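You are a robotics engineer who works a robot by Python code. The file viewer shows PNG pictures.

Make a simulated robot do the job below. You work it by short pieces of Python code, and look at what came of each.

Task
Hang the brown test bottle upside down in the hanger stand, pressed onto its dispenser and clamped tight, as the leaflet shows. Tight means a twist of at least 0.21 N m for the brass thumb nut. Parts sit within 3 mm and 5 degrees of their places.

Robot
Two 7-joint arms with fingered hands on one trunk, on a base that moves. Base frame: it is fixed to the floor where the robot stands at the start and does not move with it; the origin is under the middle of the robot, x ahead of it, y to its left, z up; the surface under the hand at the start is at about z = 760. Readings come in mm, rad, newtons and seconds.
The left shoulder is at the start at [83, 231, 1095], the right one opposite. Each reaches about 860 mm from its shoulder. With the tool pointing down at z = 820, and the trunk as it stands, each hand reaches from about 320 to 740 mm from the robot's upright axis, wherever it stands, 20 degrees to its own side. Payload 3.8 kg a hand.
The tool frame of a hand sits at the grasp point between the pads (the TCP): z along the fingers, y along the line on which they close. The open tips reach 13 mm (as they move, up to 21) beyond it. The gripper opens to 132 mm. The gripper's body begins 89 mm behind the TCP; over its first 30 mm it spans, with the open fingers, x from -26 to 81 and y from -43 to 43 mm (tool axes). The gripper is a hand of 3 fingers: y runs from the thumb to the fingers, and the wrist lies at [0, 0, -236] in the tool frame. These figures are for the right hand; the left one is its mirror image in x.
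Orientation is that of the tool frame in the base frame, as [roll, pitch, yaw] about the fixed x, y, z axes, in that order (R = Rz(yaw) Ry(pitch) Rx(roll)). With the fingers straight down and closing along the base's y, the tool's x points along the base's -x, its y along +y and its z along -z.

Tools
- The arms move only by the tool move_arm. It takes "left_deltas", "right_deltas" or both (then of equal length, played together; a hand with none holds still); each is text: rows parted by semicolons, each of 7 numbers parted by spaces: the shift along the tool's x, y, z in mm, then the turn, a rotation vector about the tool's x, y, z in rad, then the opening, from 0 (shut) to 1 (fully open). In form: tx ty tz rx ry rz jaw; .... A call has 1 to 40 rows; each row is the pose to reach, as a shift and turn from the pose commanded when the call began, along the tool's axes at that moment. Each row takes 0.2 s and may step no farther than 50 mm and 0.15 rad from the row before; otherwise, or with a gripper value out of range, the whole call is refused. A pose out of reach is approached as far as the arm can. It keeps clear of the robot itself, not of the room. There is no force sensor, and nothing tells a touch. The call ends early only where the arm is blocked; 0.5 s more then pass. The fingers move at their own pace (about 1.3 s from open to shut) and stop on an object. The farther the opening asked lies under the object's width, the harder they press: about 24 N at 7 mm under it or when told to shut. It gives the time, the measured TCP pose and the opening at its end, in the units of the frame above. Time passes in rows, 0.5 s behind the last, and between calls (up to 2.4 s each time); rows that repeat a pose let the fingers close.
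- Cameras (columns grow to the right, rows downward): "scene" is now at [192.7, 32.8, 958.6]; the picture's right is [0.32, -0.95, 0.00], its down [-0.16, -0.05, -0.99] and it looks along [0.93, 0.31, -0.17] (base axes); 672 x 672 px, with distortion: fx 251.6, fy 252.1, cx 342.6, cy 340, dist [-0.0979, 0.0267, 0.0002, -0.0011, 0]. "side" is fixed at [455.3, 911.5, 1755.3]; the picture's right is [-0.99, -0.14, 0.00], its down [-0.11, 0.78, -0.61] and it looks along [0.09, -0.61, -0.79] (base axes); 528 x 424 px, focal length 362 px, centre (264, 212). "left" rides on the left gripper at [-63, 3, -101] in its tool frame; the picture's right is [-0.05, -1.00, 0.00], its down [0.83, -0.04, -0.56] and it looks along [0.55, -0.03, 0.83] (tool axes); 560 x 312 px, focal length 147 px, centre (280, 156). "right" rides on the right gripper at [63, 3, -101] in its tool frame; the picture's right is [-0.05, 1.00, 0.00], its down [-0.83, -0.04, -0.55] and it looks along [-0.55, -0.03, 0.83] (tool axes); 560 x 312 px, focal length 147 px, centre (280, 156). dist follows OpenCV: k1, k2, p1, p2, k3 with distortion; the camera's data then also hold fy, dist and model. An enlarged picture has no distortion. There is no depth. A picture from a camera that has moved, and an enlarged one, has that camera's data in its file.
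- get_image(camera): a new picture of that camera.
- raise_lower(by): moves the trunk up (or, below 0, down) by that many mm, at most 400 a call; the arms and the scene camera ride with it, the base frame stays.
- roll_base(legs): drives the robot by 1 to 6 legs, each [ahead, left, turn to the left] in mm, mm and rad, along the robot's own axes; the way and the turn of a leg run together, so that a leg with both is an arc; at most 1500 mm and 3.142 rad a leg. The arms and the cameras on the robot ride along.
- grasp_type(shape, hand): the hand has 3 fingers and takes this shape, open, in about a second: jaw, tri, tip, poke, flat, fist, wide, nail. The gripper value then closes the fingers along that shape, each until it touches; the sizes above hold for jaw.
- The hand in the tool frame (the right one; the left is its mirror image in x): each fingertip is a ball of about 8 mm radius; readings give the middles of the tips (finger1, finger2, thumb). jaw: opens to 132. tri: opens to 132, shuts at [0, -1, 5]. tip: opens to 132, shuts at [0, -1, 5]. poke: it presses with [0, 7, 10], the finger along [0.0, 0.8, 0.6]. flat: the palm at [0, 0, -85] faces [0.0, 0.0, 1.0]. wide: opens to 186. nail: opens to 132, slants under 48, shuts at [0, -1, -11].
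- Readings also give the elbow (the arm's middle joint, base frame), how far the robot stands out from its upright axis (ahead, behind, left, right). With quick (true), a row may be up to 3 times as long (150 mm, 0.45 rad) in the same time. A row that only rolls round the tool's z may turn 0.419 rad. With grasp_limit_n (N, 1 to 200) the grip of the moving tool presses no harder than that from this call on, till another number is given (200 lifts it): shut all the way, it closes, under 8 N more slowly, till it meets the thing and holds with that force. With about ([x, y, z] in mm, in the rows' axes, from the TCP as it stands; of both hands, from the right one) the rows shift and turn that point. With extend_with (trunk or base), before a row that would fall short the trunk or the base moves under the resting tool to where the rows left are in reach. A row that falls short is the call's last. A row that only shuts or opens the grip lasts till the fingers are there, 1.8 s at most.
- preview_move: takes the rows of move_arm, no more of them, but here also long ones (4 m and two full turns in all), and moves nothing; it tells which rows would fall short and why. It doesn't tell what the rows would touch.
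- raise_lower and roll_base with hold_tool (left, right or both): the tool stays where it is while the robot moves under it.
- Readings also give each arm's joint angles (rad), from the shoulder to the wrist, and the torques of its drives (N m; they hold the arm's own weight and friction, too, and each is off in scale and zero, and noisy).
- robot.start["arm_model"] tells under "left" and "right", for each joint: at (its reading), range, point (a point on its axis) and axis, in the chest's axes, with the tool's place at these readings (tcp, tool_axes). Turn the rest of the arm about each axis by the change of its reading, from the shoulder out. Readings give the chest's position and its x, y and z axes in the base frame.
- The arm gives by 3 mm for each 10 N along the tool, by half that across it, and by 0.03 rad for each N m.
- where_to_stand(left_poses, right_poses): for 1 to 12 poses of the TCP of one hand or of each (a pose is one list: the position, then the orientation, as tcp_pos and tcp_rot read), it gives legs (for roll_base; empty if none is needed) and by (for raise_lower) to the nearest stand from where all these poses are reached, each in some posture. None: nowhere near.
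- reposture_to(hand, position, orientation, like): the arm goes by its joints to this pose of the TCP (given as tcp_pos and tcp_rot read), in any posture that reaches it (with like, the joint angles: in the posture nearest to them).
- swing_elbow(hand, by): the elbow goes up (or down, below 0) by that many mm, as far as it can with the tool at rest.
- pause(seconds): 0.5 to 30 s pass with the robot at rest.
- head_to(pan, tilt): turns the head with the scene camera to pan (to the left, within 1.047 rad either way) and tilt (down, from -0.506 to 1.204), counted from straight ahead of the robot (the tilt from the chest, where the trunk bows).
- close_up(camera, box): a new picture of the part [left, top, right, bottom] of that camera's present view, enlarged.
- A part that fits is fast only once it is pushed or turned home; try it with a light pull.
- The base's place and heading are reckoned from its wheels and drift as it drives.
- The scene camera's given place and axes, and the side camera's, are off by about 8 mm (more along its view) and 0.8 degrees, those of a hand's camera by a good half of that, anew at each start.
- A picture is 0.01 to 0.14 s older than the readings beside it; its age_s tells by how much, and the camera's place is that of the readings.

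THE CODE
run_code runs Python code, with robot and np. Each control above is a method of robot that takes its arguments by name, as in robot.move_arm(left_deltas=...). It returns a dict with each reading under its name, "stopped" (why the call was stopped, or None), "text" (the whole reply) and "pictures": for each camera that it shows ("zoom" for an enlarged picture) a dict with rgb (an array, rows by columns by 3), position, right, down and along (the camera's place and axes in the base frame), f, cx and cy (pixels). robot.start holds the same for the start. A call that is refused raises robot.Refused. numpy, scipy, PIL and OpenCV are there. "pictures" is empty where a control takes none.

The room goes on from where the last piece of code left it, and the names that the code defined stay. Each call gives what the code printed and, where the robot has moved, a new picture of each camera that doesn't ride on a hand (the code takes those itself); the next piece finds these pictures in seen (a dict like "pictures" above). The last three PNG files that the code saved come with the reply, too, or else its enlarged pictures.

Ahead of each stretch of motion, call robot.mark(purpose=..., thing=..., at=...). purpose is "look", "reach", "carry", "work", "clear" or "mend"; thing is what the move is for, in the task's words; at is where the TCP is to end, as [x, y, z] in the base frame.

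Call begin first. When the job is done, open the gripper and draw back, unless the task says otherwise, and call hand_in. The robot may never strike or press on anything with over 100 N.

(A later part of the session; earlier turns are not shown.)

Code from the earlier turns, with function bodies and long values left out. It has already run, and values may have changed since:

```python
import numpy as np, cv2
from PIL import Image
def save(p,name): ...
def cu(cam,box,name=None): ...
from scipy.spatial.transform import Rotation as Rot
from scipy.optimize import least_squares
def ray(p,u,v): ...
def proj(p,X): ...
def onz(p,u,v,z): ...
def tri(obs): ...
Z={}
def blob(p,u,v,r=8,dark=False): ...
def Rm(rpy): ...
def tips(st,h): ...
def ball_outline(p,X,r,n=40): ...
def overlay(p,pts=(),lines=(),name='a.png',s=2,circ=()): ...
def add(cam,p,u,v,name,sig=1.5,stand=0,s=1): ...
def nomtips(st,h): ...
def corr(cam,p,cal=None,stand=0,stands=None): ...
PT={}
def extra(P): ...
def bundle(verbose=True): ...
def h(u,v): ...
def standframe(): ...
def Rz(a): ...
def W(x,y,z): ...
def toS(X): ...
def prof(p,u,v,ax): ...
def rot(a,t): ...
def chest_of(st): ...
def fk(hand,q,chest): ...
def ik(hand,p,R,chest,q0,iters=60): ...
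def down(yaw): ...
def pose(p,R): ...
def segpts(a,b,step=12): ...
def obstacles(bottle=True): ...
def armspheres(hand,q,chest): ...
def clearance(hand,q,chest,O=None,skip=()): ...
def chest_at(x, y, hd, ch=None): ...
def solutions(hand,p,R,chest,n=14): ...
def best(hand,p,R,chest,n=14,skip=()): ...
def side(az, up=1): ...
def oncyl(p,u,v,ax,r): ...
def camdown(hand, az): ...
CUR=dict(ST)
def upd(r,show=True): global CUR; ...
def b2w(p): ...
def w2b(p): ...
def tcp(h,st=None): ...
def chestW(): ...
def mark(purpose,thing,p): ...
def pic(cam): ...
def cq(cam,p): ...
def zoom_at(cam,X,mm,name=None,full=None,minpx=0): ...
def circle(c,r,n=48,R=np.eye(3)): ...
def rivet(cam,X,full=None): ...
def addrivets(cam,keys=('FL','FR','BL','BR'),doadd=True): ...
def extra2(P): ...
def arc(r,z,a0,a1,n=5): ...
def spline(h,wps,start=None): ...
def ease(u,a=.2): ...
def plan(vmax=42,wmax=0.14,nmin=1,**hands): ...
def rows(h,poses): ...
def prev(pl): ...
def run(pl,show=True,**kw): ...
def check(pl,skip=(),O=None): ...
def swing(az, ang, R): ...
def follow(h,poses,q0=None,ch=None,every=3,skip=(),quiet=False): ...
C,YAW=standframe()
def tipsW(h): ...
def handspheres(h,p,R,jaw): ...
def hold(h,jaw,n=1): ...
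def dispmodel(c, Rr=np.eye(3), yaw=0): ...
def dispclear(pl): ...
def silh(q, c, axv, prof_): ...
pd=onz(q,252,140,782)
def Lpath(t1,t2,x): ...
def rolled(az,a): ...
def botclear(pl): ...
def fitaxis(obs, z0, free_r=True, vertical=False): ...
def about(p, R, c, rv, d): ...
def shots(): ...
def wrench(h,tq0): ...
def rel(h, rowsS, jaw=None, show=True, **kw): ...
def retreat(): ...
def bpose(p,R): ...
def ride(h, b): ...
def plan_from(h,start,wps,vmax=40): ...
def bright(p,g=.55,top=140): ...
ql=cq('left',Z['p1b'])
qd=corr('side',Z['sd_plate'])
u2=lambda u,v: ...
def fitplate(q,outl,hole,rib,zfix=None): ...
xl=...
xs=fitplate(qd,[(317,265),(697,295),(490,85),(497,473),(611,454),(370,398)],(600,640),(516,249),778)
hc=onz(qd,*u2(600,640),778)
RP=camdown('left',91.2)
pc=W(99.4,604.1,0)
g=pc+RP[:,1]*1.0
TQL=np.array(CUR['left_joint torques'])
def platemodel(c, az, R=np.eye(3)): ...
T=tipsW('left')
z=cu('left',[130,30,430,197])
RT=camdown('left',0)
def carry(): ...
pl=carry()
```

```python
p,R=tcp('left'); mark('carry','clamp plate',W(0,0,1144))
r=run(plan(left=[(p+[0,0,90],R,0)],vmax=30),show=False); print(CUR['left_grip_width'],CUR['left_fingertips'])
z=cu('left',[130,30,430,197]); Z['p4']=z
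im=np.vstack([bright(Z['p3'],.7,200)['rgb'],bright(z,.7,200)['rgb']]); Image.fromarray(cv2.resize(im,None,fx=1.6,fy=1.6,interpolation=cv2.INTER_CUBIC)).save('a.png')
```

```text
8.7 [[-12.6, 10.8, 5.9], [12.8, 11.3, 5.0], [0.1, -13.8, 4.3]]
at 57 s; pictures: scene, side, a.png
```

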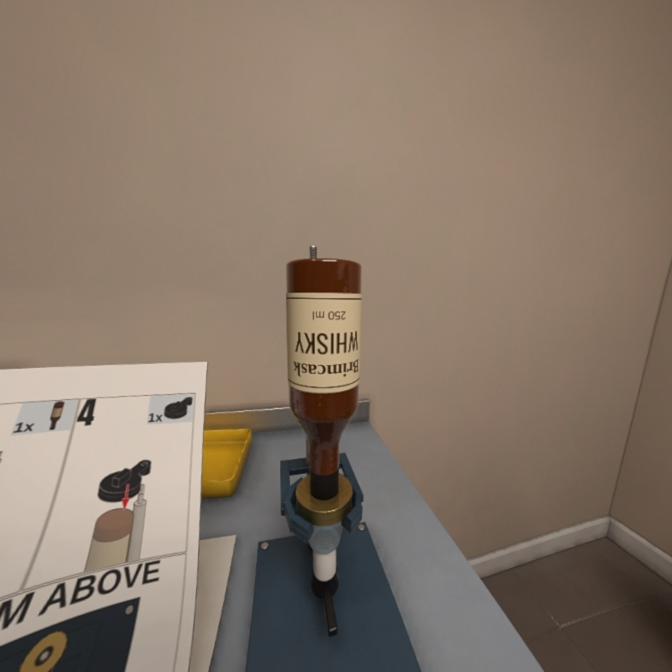

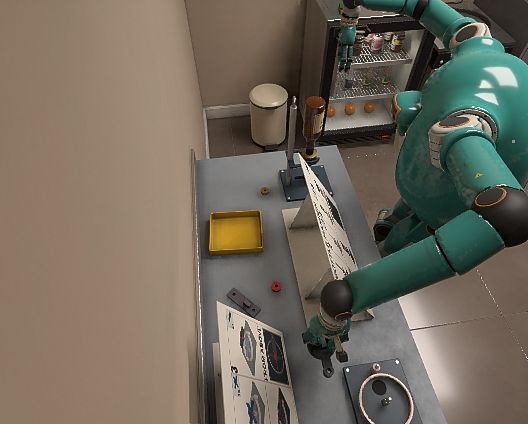

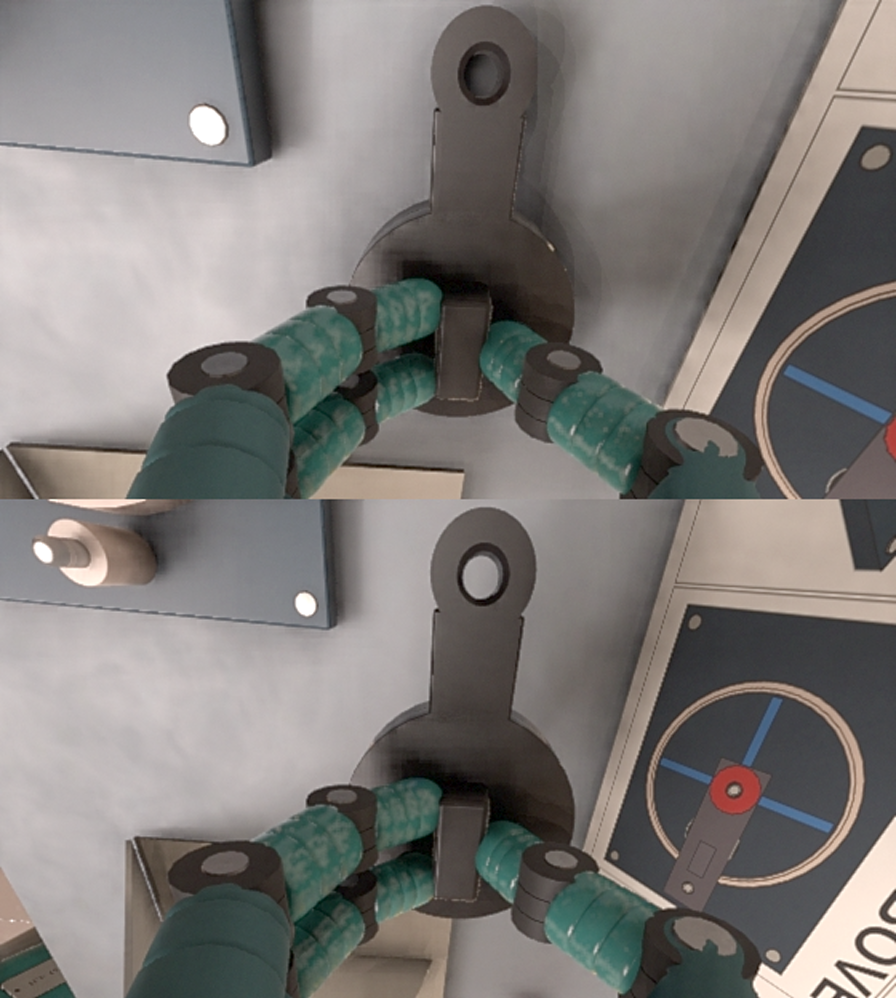

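```python
pl=carry(); r=prev(pl)
if 'every row' in r['text']:
    r=run(pl); print(CUR['left_joint torques'])
    p,R=tcp('left')
    z=cu('left',[130,20,430,187]); Z['p5']=z; overlay(bright(cq('left',z),.7,200),[PT['stud']],[circle(W(0,0,1117.6),28.7)],'a.png')
    z=zoom_at('scene',W(20,0,1145),60); Z['p5c']=z; overlay(bright(cq('scene',z),.7,200),[PT['stud']],[],'b.png',s=1)
    z=zoom_at('side',W(30,0,1145),65); Z['p5s']=z; overlay(bright(cq('side',z),.7,200),[PT['stud']],[],'c.png')
```

```text
28 rows: every row is in reach
left 
stopped: None t 62.7
left S [   2.4    0.9 1186.2] z [-0.003, -0.001, -1.0] w 8.8 q [2.011, 1.018, -1.169, 1.73, -1.101, 1.822, 0.227] elb [  42.  285. 1334.]
right S [-205.5 -385.3  997.3] z [0.004, 0.0, -1.0] w 55.5 q [1.079, 1.288, -0.646, 1.89, 1.567, -1.801, -1.222] elb [-496. -431. 1165.]
  err left [ 2.44 -0.1  -1.8 ] [-0.03  0.17 -0.11]
[12.84, 3.21, 6.02, -2.24, -0.04, -0.04, 0.03]
at 63 s; pictures: scene, side, a.png, b.png, c.png
```

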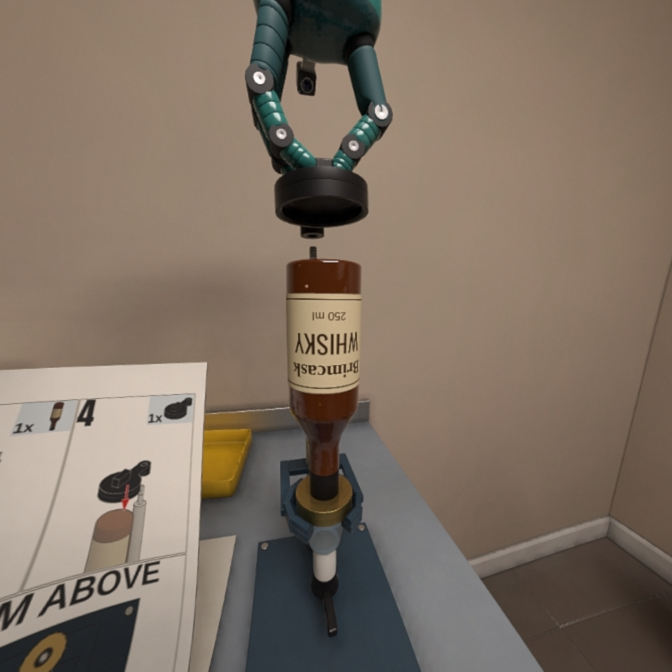

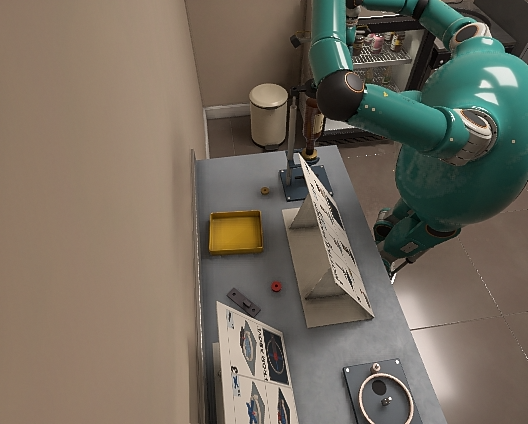

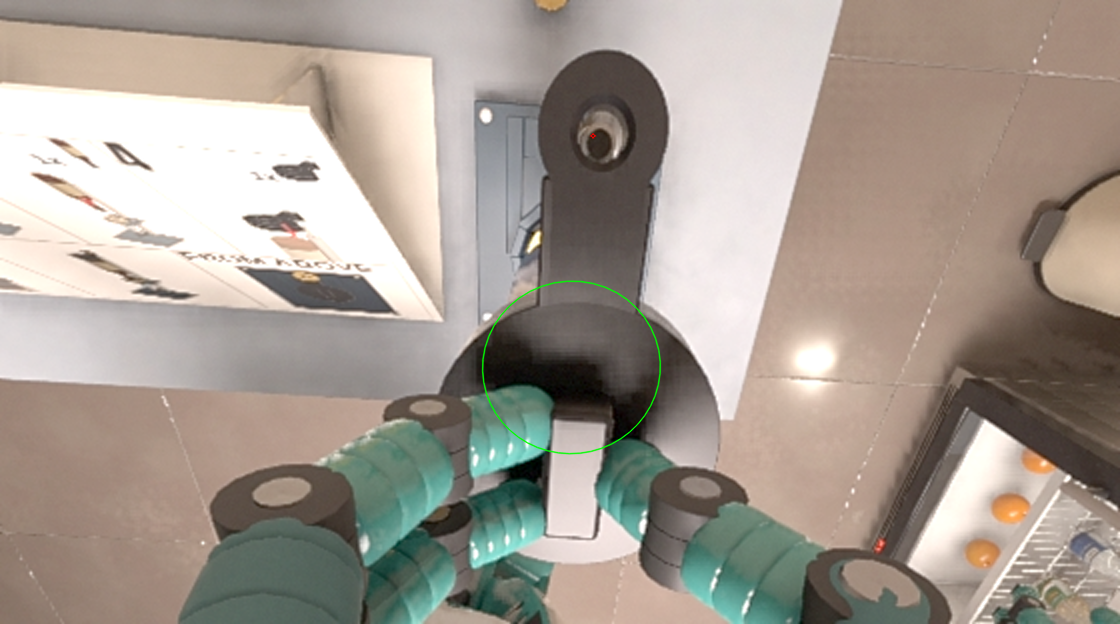

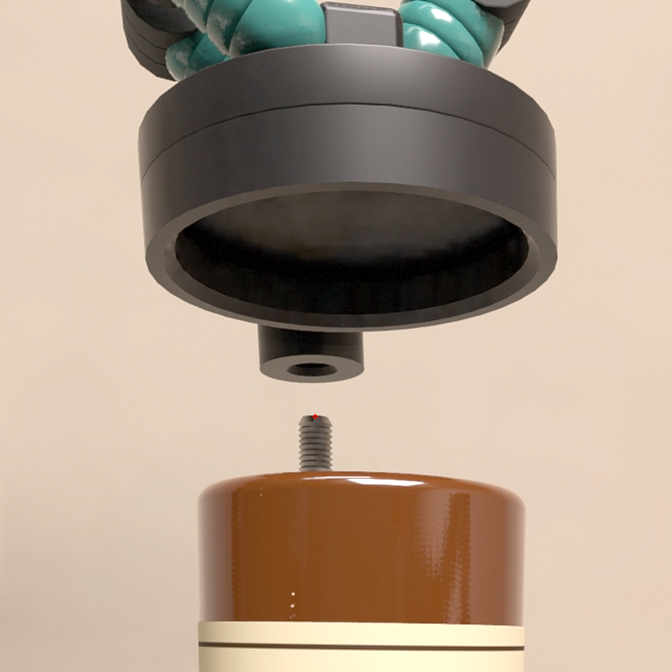

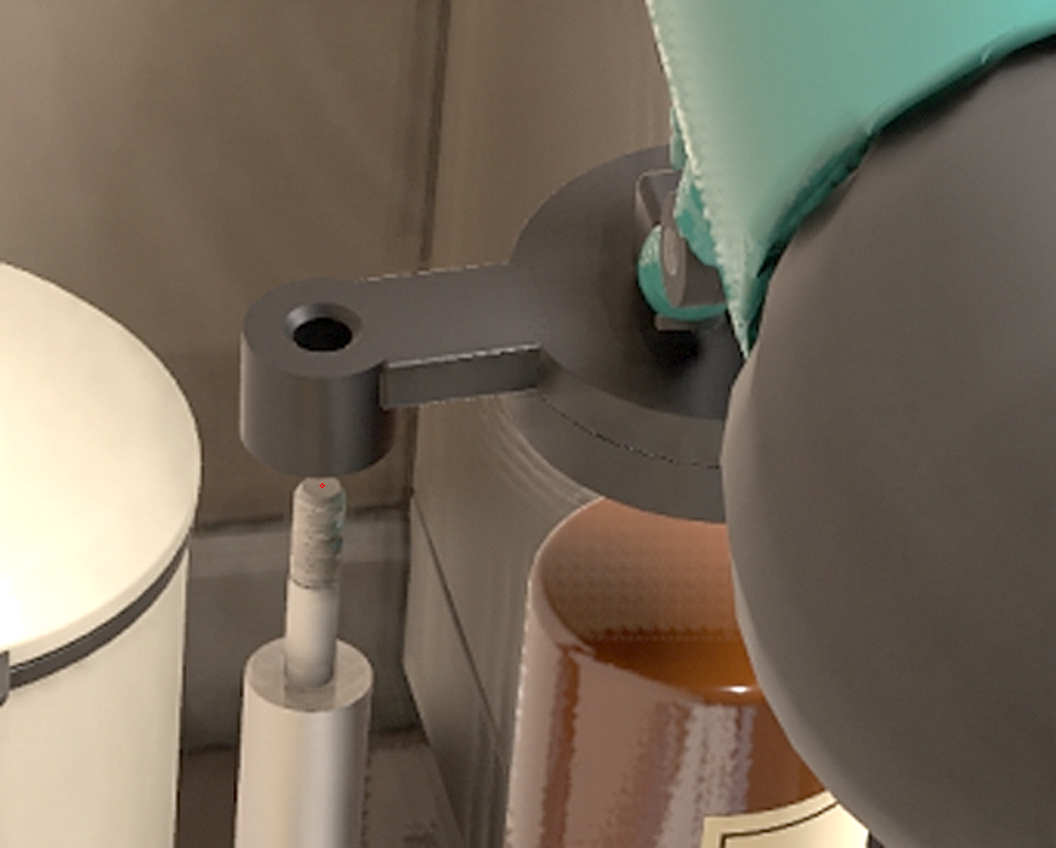

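```python
Z['p6']=zoom_at('scene',W(10,0,1145),45); overlay(bright(cq('scene',Z['p6']),.6,200),[],[],'a.png',s=1.5)
Z['p6l']=zoom_at('left',W(64,0,1165),20); overlay(bright(cq('left',Z['p6l']),.7,220),[],[],'b.png')
Z['p6r']=zoom_at('right',W(20,0,1145),70); overlay(bright(cq('right',Z['p6r']),.7,220),[],[],'c.png')
```

```text
at 63 s; pictures: a.png, b.png, c.png
```

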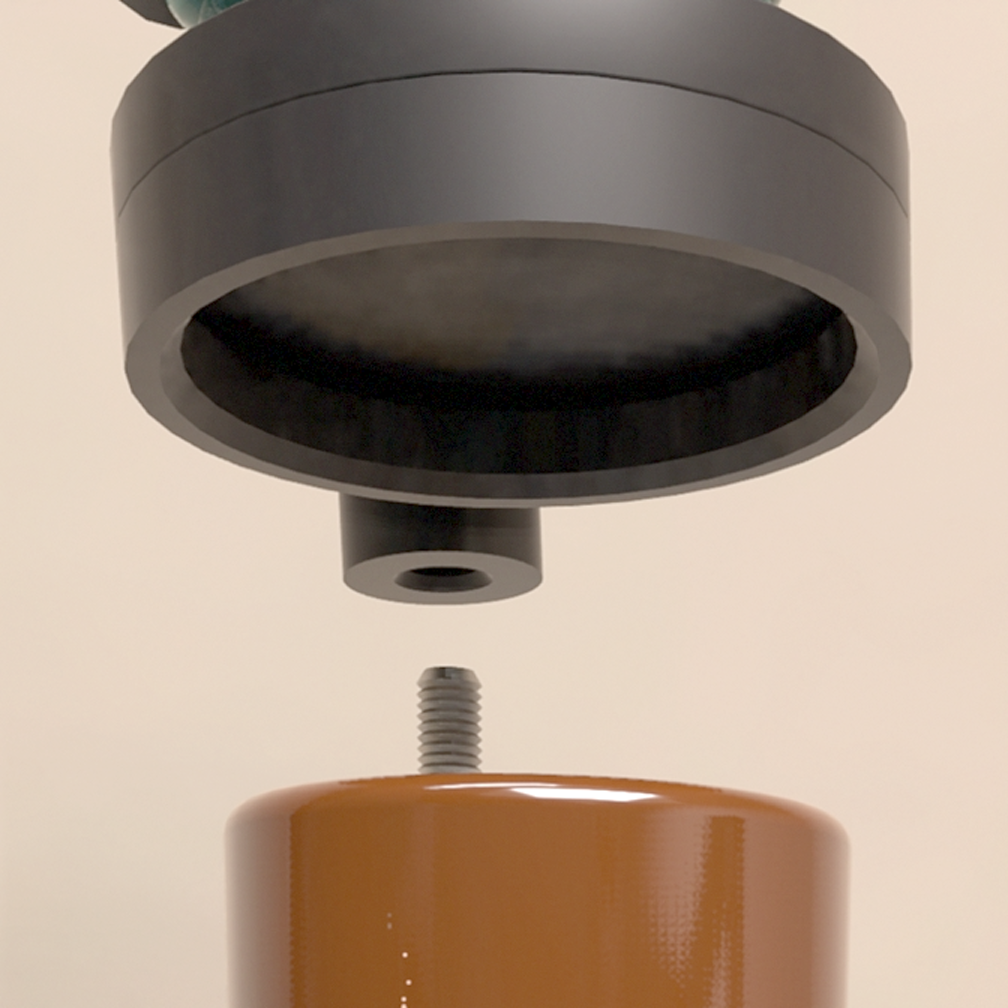

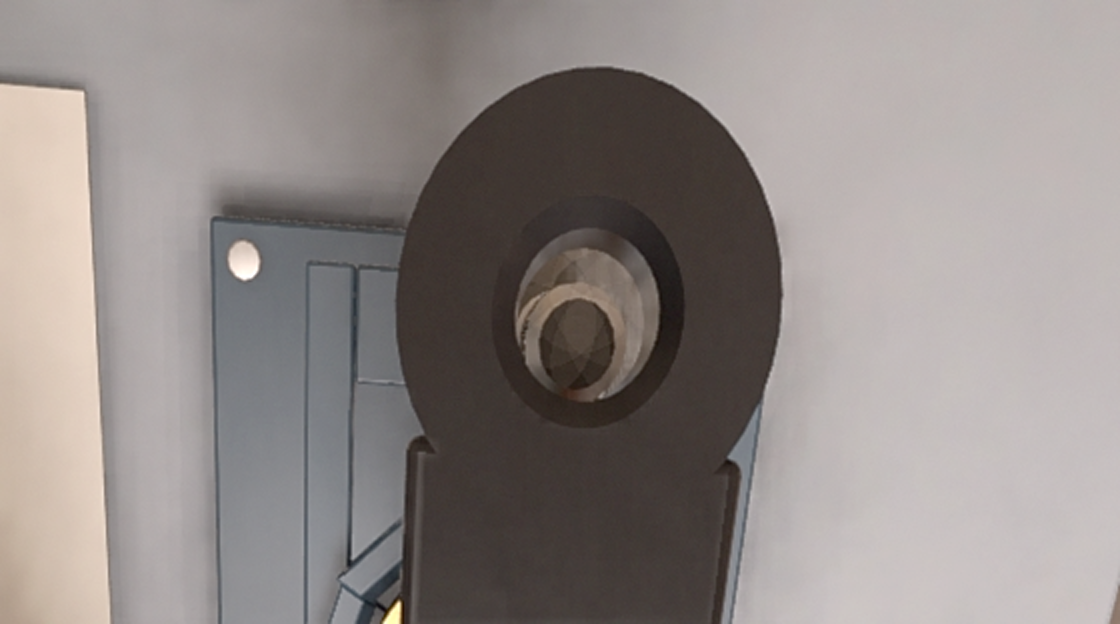

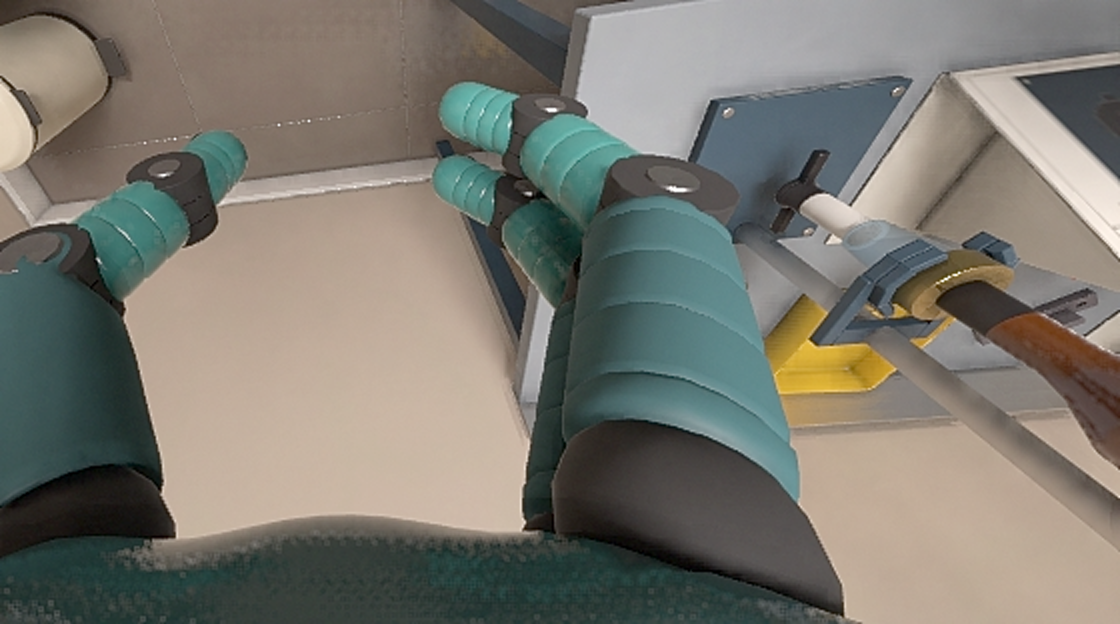

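```python
def curve_res(q,pts,L,s):
    uv=proj(q,L); P=(np.array(pts,float)+.5)/s-.5; a=uv[:-1]; d=uv[1:]-a; out=[]
    for x in P:
        t=np.clip(((x-a)*d).sum(1)/(d*d).sum(1),0,1); e=x-(a+t[:,None]*d); i=np.argmin((e*e).sum(1))
        out.append(np.cross(d[i],e[i])/np.linalg.norm(d[i]))
    return np.array(out)*((L.mean(0)-q['position'])@q['along'])/q['f']
qs=cq('scene',Z['p6']); qd=cq('side',Z['p5s']); ql=cq('left',Z['p6l'])
def PM(x):
    Q=Rz(YAW)@Rot.from_rotvec(np.radians(x[3:6])).as_matrix(); c=W(*x[:3]); return Q,(lambda *v:c+Q@np.array(v,float))
def res(x):
    Q,f=PM(x); H=x[6]; cc=lambda c,r:circle(c,r,200,Q)
    r=[curve_res(qs,[(124,366),(912,365),(525,220),(530,507),(300,250),(745,249),(240,462),(790,467)],cc(f(0,0,-H),35),1.5),
       curve_res(qs,[(343,577),(543,577),(445,550),(445,604)],cc(f(64,0,-x[7]),x[8]),1.5),
       curve_res(qs,[(520,70),(240,118),(790,118)],cc(f(0,0,-x[9]),35),1.5),
       curve_res(qd,[(243,330),(323,377),(318,281)],cc(f(64,0,0),x[8]),2)*.6,
       curve_res(qd,[(511,262),(540,345),(700,417),(600,165)],cc(f(0,0,0),35),2)*.6,
       curve_res(qd,[(700,522),(560,475)],cc(f(0,0,-H),35),2)*.6,curve_res(qd,[(318,475)],cc(f(64,0,-x[7]),x[8]),2)*.6]
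    return np.concatenate(r)
s=least_squares(res,[2,2,1169,0,0,0,16,16,12.3,6]); x=s.x; print(x,s.fun.round(1)); Q,f=PM(x)
print('hole bottom',toS(f(64,0,-x[7])),'cup mouth',toS(f(0,0,-x[6])))
print('scene: stud',prof(qs,449.5/1.5,668/1.5,W(64,0,0)),'hole',prof(qs,444/1.5,577/1.5,W(64,0,0)),'bottle',[prof(qs,u/1.5,v/1.5,W(0,0,0)) for u,v in((225,850),(851,860))],'cup',[prof(qs,u/1.5,v/1.5,W(0,0,0)) for u,v in((124,366),(912,365))])
print('left: stud',toS(onz(ql,*u2(577,344),1142.1)),'hole top',toS(onz(ql,*u2(588,312),1169.5)),'hole bottom',toS(onz(ql,*u2(583,324),1155)))
print('side: stud',toS(onz(qd,*u2(321,488),1142.1)),'bottle left edge',prof(qd,*u2(530,580),W(0,0,0)))
```

```text
[   1.76    1.27 1172.25   -2.1     1.59   -0.17   17.73   17.81   11.89    7.55] [ 0.1  0.3 -0.2 -0.   0.3  0.1  0.3  0.1 -0.  -0.  -0.1 -0.1 -0.1  0.2 -0.1  0.   0.1 -0.2 -0.1 -0.2 -0.3 -0.1  0.   0.2 -0.2]
hole bottom [  65.24    0.4  1152.69] cup mouth [   1.26    0.62 1154.54]
scene: stud (-0.2, 1142.2) hole (0.4, 1152.5) bottle [(28.0, 1113.4), (-29.5, 1113.7)] cup [(35.5, 1152.9), (-33.7, 1155.8)]
left: stud [  62.56   -1.74 1142.1 ] hole top [  64.23   -0.68 1169.5 ] hole bottom [  63.73   -1.3  1155.  ]
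side: stud [  64.32    0.64 1142.1 ] bottle left edge (28.7, 1115.6)
at 63 s; pictures: none, as the robot has not moved
```

```python
p,R=tcp('left'); p1,R1=about(p,R,W(65.24,.4,1152.7),[2.2,-1.7,0.65],[-1.2,-.6,-8])
r=run(plan(left=[(p1,R1,0)],vmax=4,wmax=.02)); TQL=np.array(CUR['left_joint torques']); print(TQL)
def pshots(zc=1140):
    Z['p6']=zoom_at('scene',W(10,0,zc),45); overlay(bright(cq('scene',Z['p6']),.6,200),[],[],'a.png',s=1.5)
    Z['p6l']=zoom_at('left',W(64,0,zc+18),20); overlay(bright(cq('left',Z['p6l']),.7,220),[],[],'b.png')
    Z['p5s']=zoom_at('side',W(30,0,zc),65); overlay(bright(cq('side',Z['p5s']),.7,200),[],[],'c.png')
pshots()
```

```text
stopped: None t 63.7
left S [  -1.8   -0.1 1176.6] z [0.03, 0.04, -0.999] w 8.8 q [2.07, 1.004, -1.264, 1.747, -1.098, 1.794, 0.251] elb [  35.  281. 1346.]
right S [-205.5 -385.3  997.3] z [0.004, 0.0, -1.0] w 55.5 q [1.08, 1.29, -0.644, 1.892, 1.569, -1.801, -1.222] elb [-496. -431. 1165.]
  err left [-2.12  1.58  0.3 ] [ 0.11 -0.24  0.35]
[12.66  3.58  6.42 -2.61  0.11  0.01 -0.06]
at 64 s; pictures: scene, side, a.png, b.png, c.png
```

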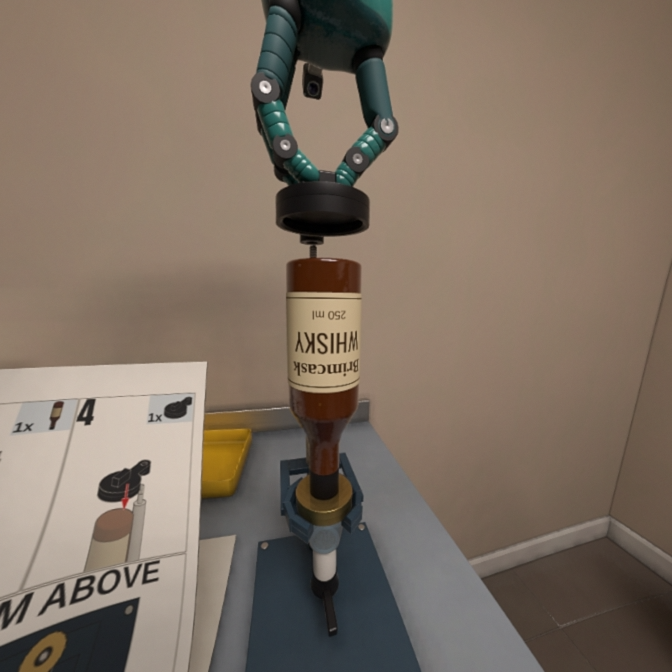

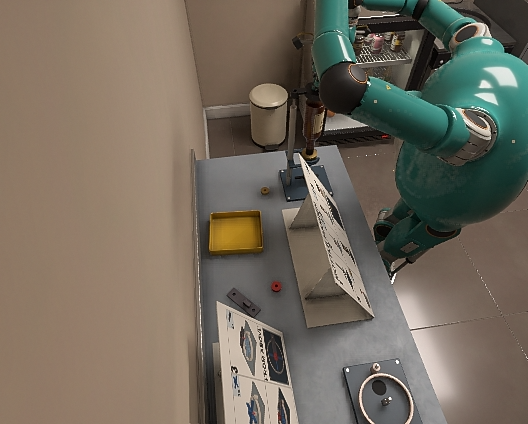

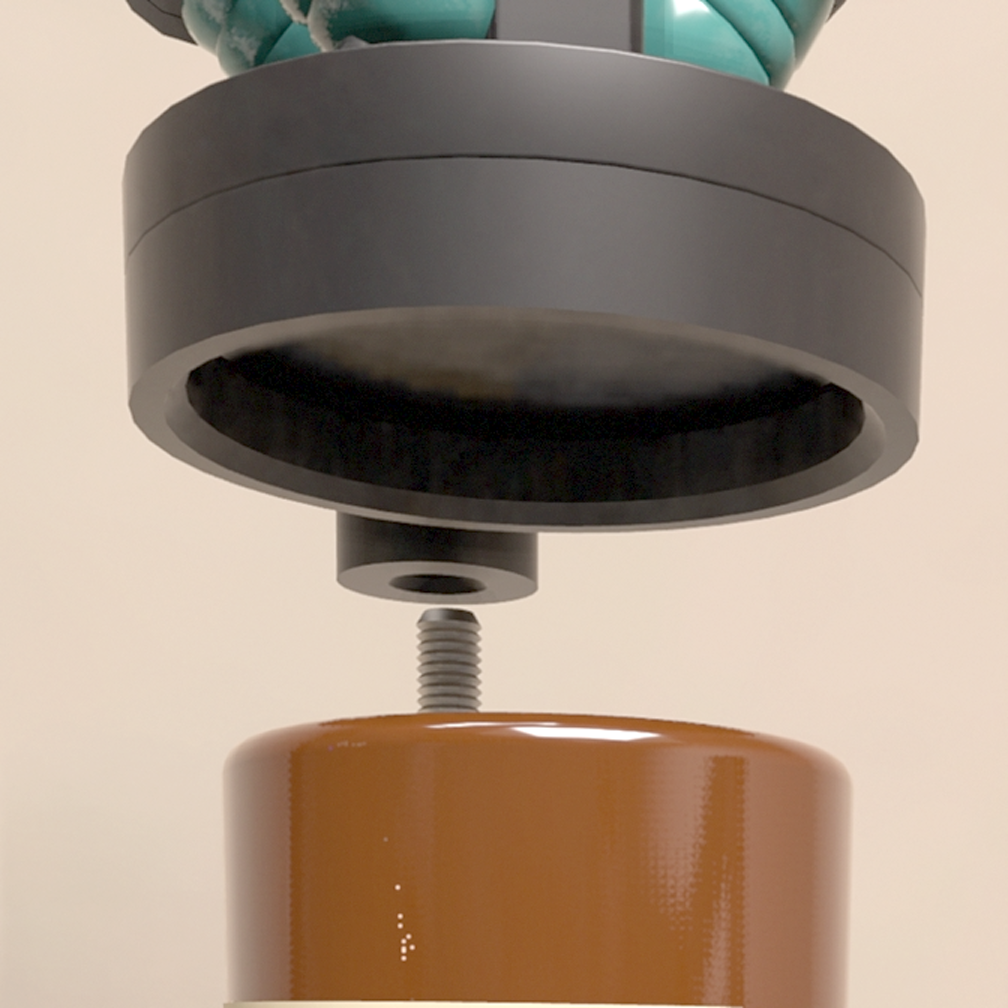

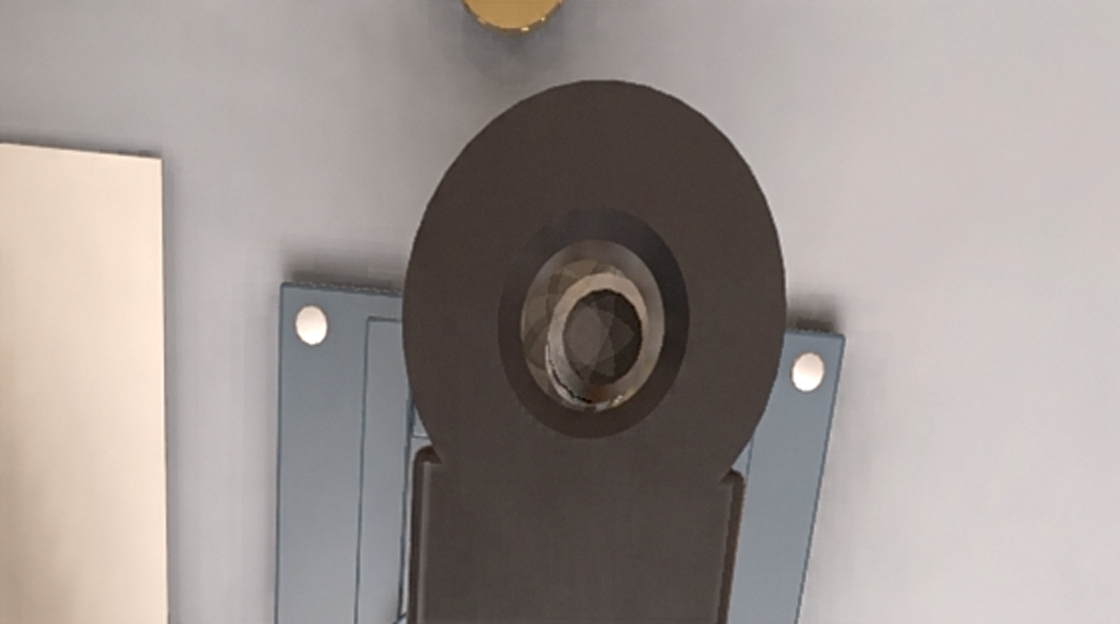

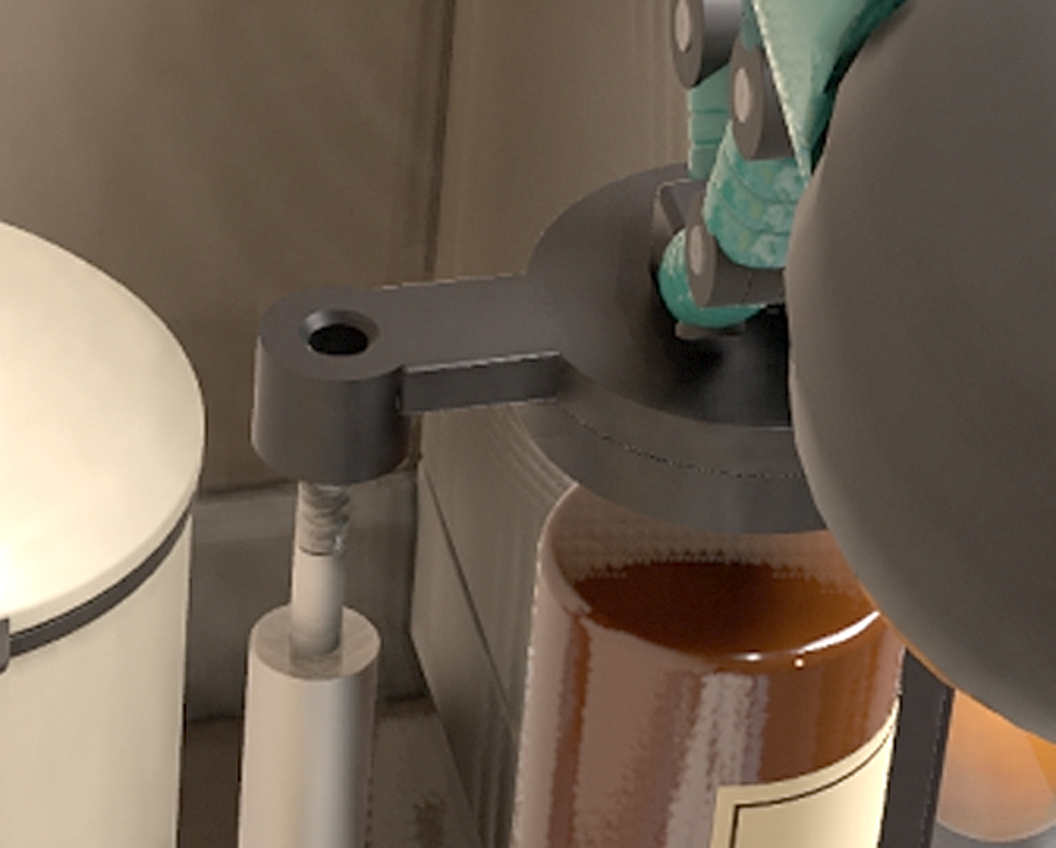

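```python
qs=cq('scene',Z['p6']); qd=cq('side',Z['p5s']); ql=cq('left',Z['p6l'])
def res(x):
    Q,f=PM(x); H=17.8; cc=lambda c,r:circle(c,r,200,Q)
    r=[curve_res(qs,[(128,402),(918,440),(480,305),(560,532),(300,319),(745,339),(240,486),(790,512)],cc(f(0,0,-H),35),1.5),
       curve_res(qs,[(337,578),(538,585),(437,560),(437,604)],cc(f(64,0,-H),11.9),1.5),
       curve_res(qs,[(490,156),(240,188),(790,210)],cc(f(0,0,-7.6),35),1.5),
       curve_res(qd,[(258,337),(340,381),(338,286)],cc(f(64,0,0),11.9),2)*.6,
       curve_res(qd,[(528,272),(557,352),(730,425),(620,178)],cc(f(0,0,0),35),2)*.6,
       curve_res(qd,[(740,533),(580,485)],cc(f(0,0,-H),35),2)*.6,curve_res(qd,[(332,483),(252,430)],cc(f(64,0,-H),11.9),2)*.6]
    return np.concatenate(r)
s=least_squares(res,[0,0,1163,0,0,0]); x=s.x; print(x,s.fun.round(1)); Q,f=PM(x)
print('hole bottom',toS(f(64,0,-17.8)),'cup mouth',toS(f(0,0,-17.8)))
print('scene: stud',prof(qs,449/1.5,609/1.5,W(64,0,0)),'bottle',[prof(qs,u/1.5,v/1.5,W(0,0,0)) for u,v in((223,790),(852,800))])
print('left: stud',toS(onz(ql,*u2(603,336),1142.1)),'hole top',toS(onz(ql,*u2(594,323),x[2])))
print('side: stud',toS(onz(qd,*u2(315,655),1107.4)))
```

```text
[  -0.13    0.4  1162.56    0.24   -0.36    0.67] [ 0.2  0.2 -0.3  0.1 -0.   0.   0.   0.2  0.  -0.1 -0.2 -0.2 -0.1  0.3  0.4  0.1  0.2 -0.1 -0.3 -0.1 -0.2 -0.  -0.   0.   0.  -0. ]
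hole bottom [  63.97    1.21 1145.16] cup mouth [  -0.02    0.47 1144.76]
scene: stud (-0.1, 1142.3) bottle [(28.0, 1113.5), (-29.4, 1113.8)]
left: stud [  64.29   -2.53 1142.1 ] hole top [  64.01   -1.39 1162.56]
side: stud [  64.68    3.12 1107.4 ]
at 64 s; pictures: none, as the robot has not moved
```

```python
r=rel('left',[[.2,-1.25,-z] for z in (0.3,2,5,9,14,19,23)]); print(wrench('left',TQL))
pshots(1125)
```

```text
stopped: None t 65.4
left S [   0.7   -1.6 1154.9] z [0.028, 0.039, -0.999] w 8.8 q [2.035, 1.005, -1.29, 1.784, -1.124, 1.744, 0.257] elb [  38.  282. 1338.]
right S [-205.5 -385.2  997.2] z [0.004, 0.002, -1.0] w 55.5 q [1.079, 1.288, -0.648, 1.888, 1.567, -1.799, -1.223] elb [-496. -431. 1165.]
  err left [ 2.37 -0.27  1.3 ] [-0.06  0.11 -0.12]
(array([-0.2, -0. , -0.6]), array([ 0.79,  0.37, -0.02,  0.47, -0.09,  0.01,  0.05]))
at 65 s; pictures: scene, side, a.png, b.png, c.png
```

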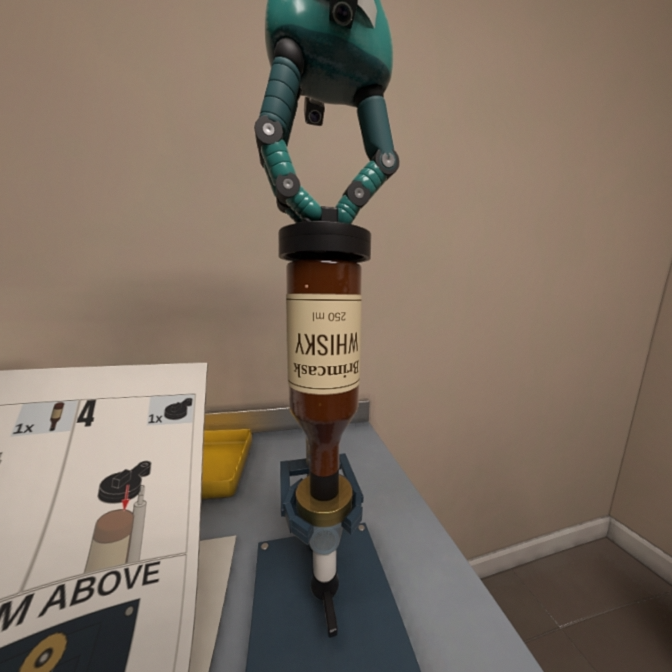

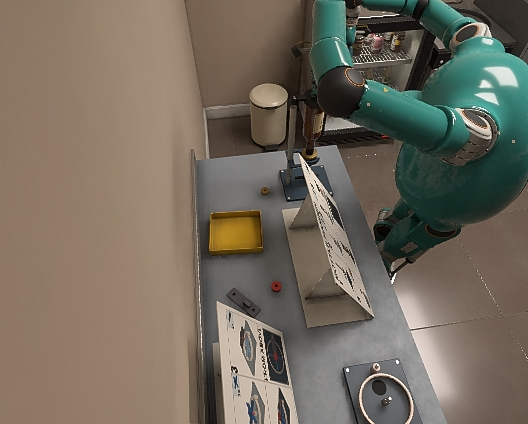

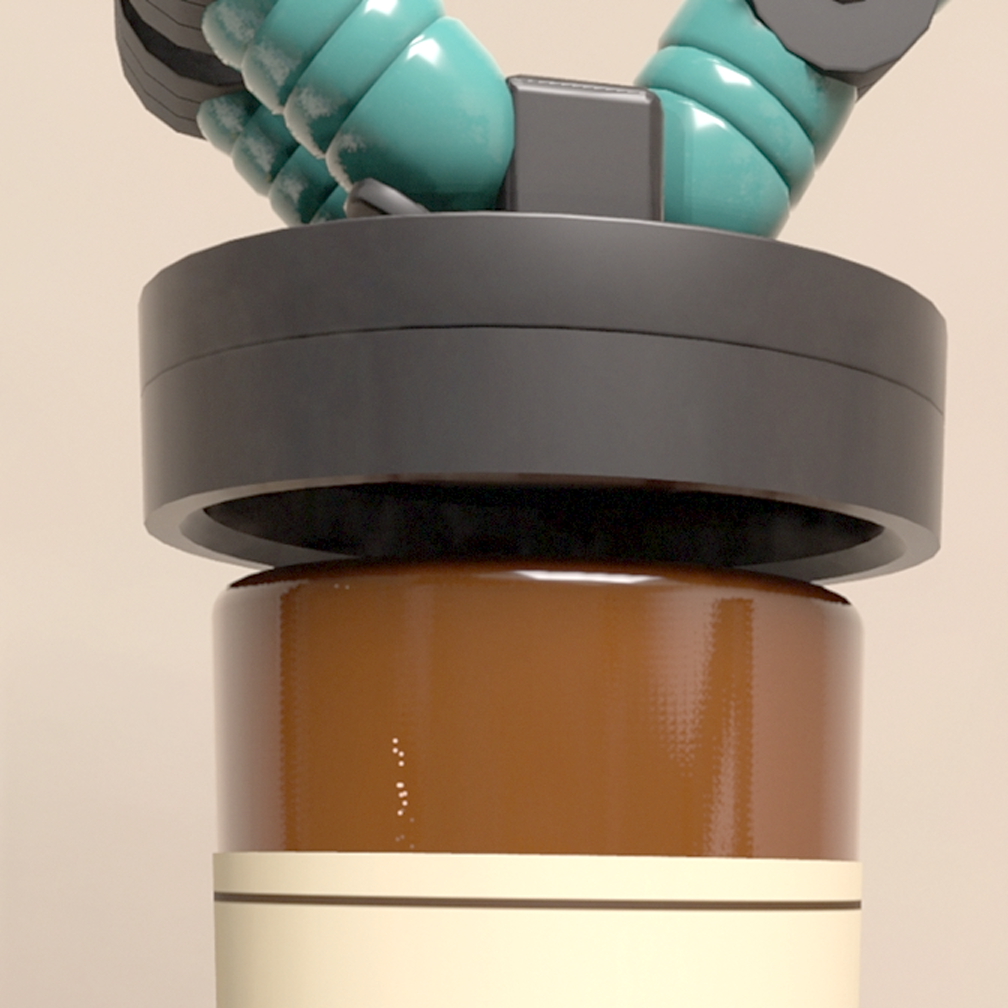

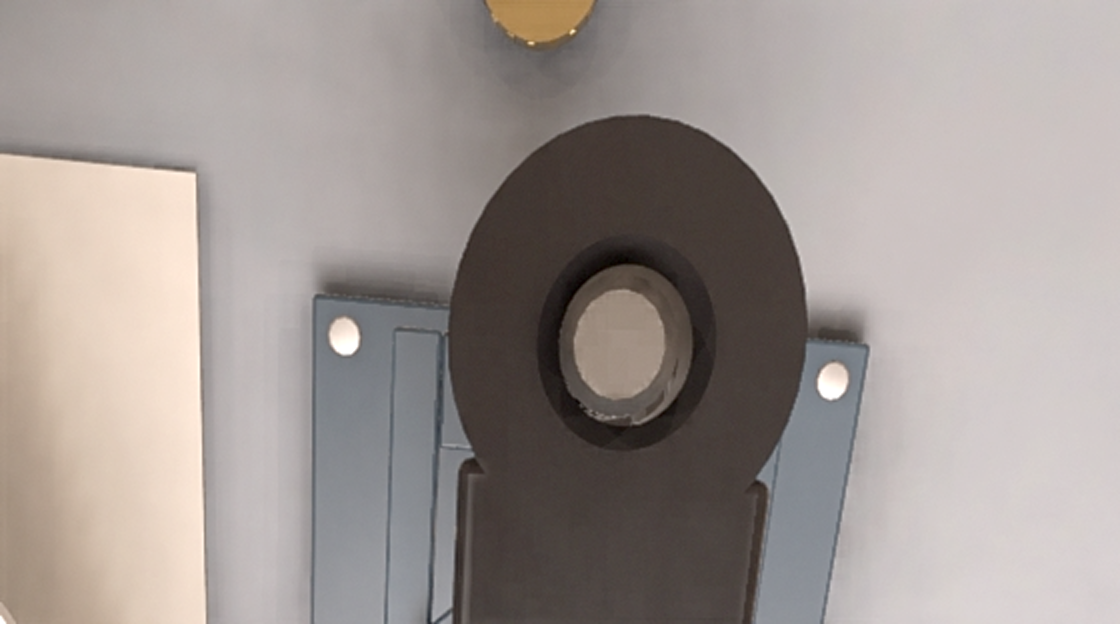

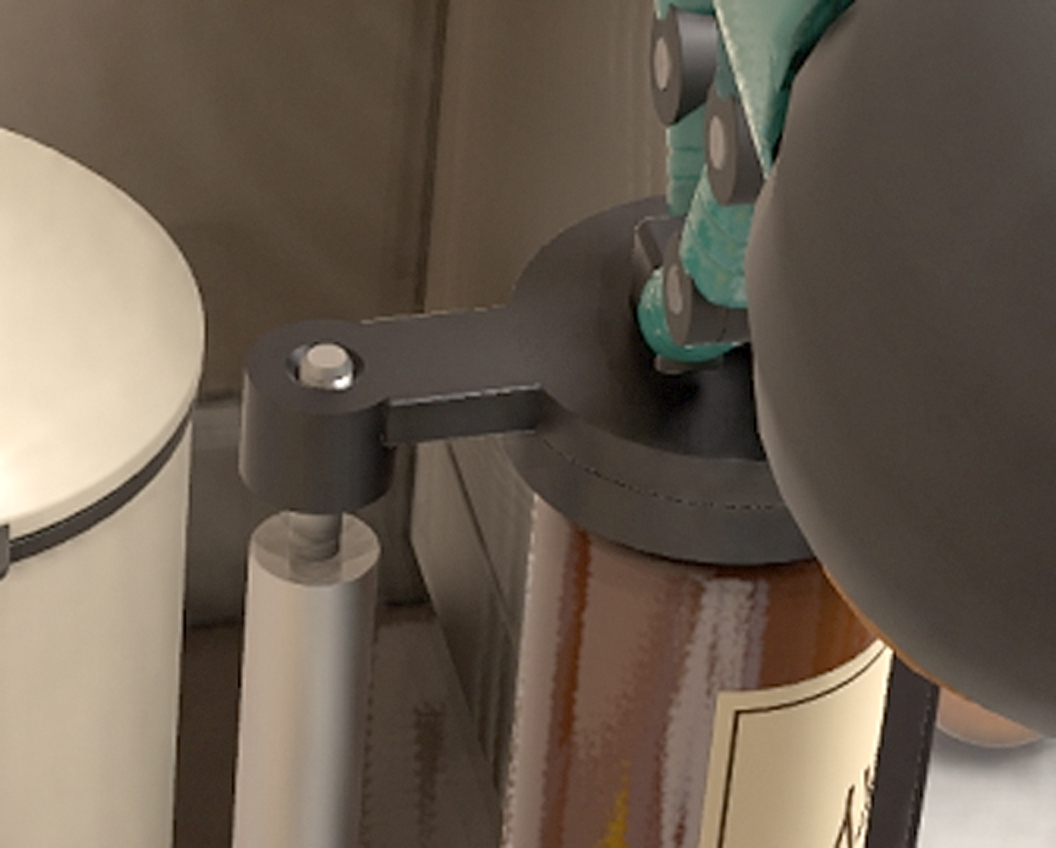

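```python
r=rel('left',[[0,.3,-z] for z in (2,5,8,11,13.5,15.3)]); print(wrench('left',TQL))
pshots(1120)
qs=cq('scene',Z['p6']); overlay(bright(qs,.6,200),[],[circle(W(0,-.5,z),35,96) for z in(1107.6,1125.4)],'a.png',s=1.5)
```

```text
stopped: None t 66.9
left S [  -0.9   -1.6 1139. ] z [0.029, 0.037, -0.999] w 8.9 q [2.011, 1.007, -1.297, 1.813, -1.143, 1.716, 0.269] elb [  42.  280. 1334.]
right S [-205.6 -385.2  997.3] z [0.004, 0.0, -1.0] w 55.5 q [1.079, 1.288, -0.648, 1.888, 1.567, -1.799, -1.223] elb [-495. -430. 1167.]
  err left [-1.68 -0.31 -0.6 ] [-0.11 -0.06  0.05]
(array([-0.2,  0.2,  3. ]), array([-0.7 , -0.12, -0.6 ,  1.06, -0.09, -0.08,  0.08]))
at 67 s; pictures: scene, side, b.png, c.png, a.png
```

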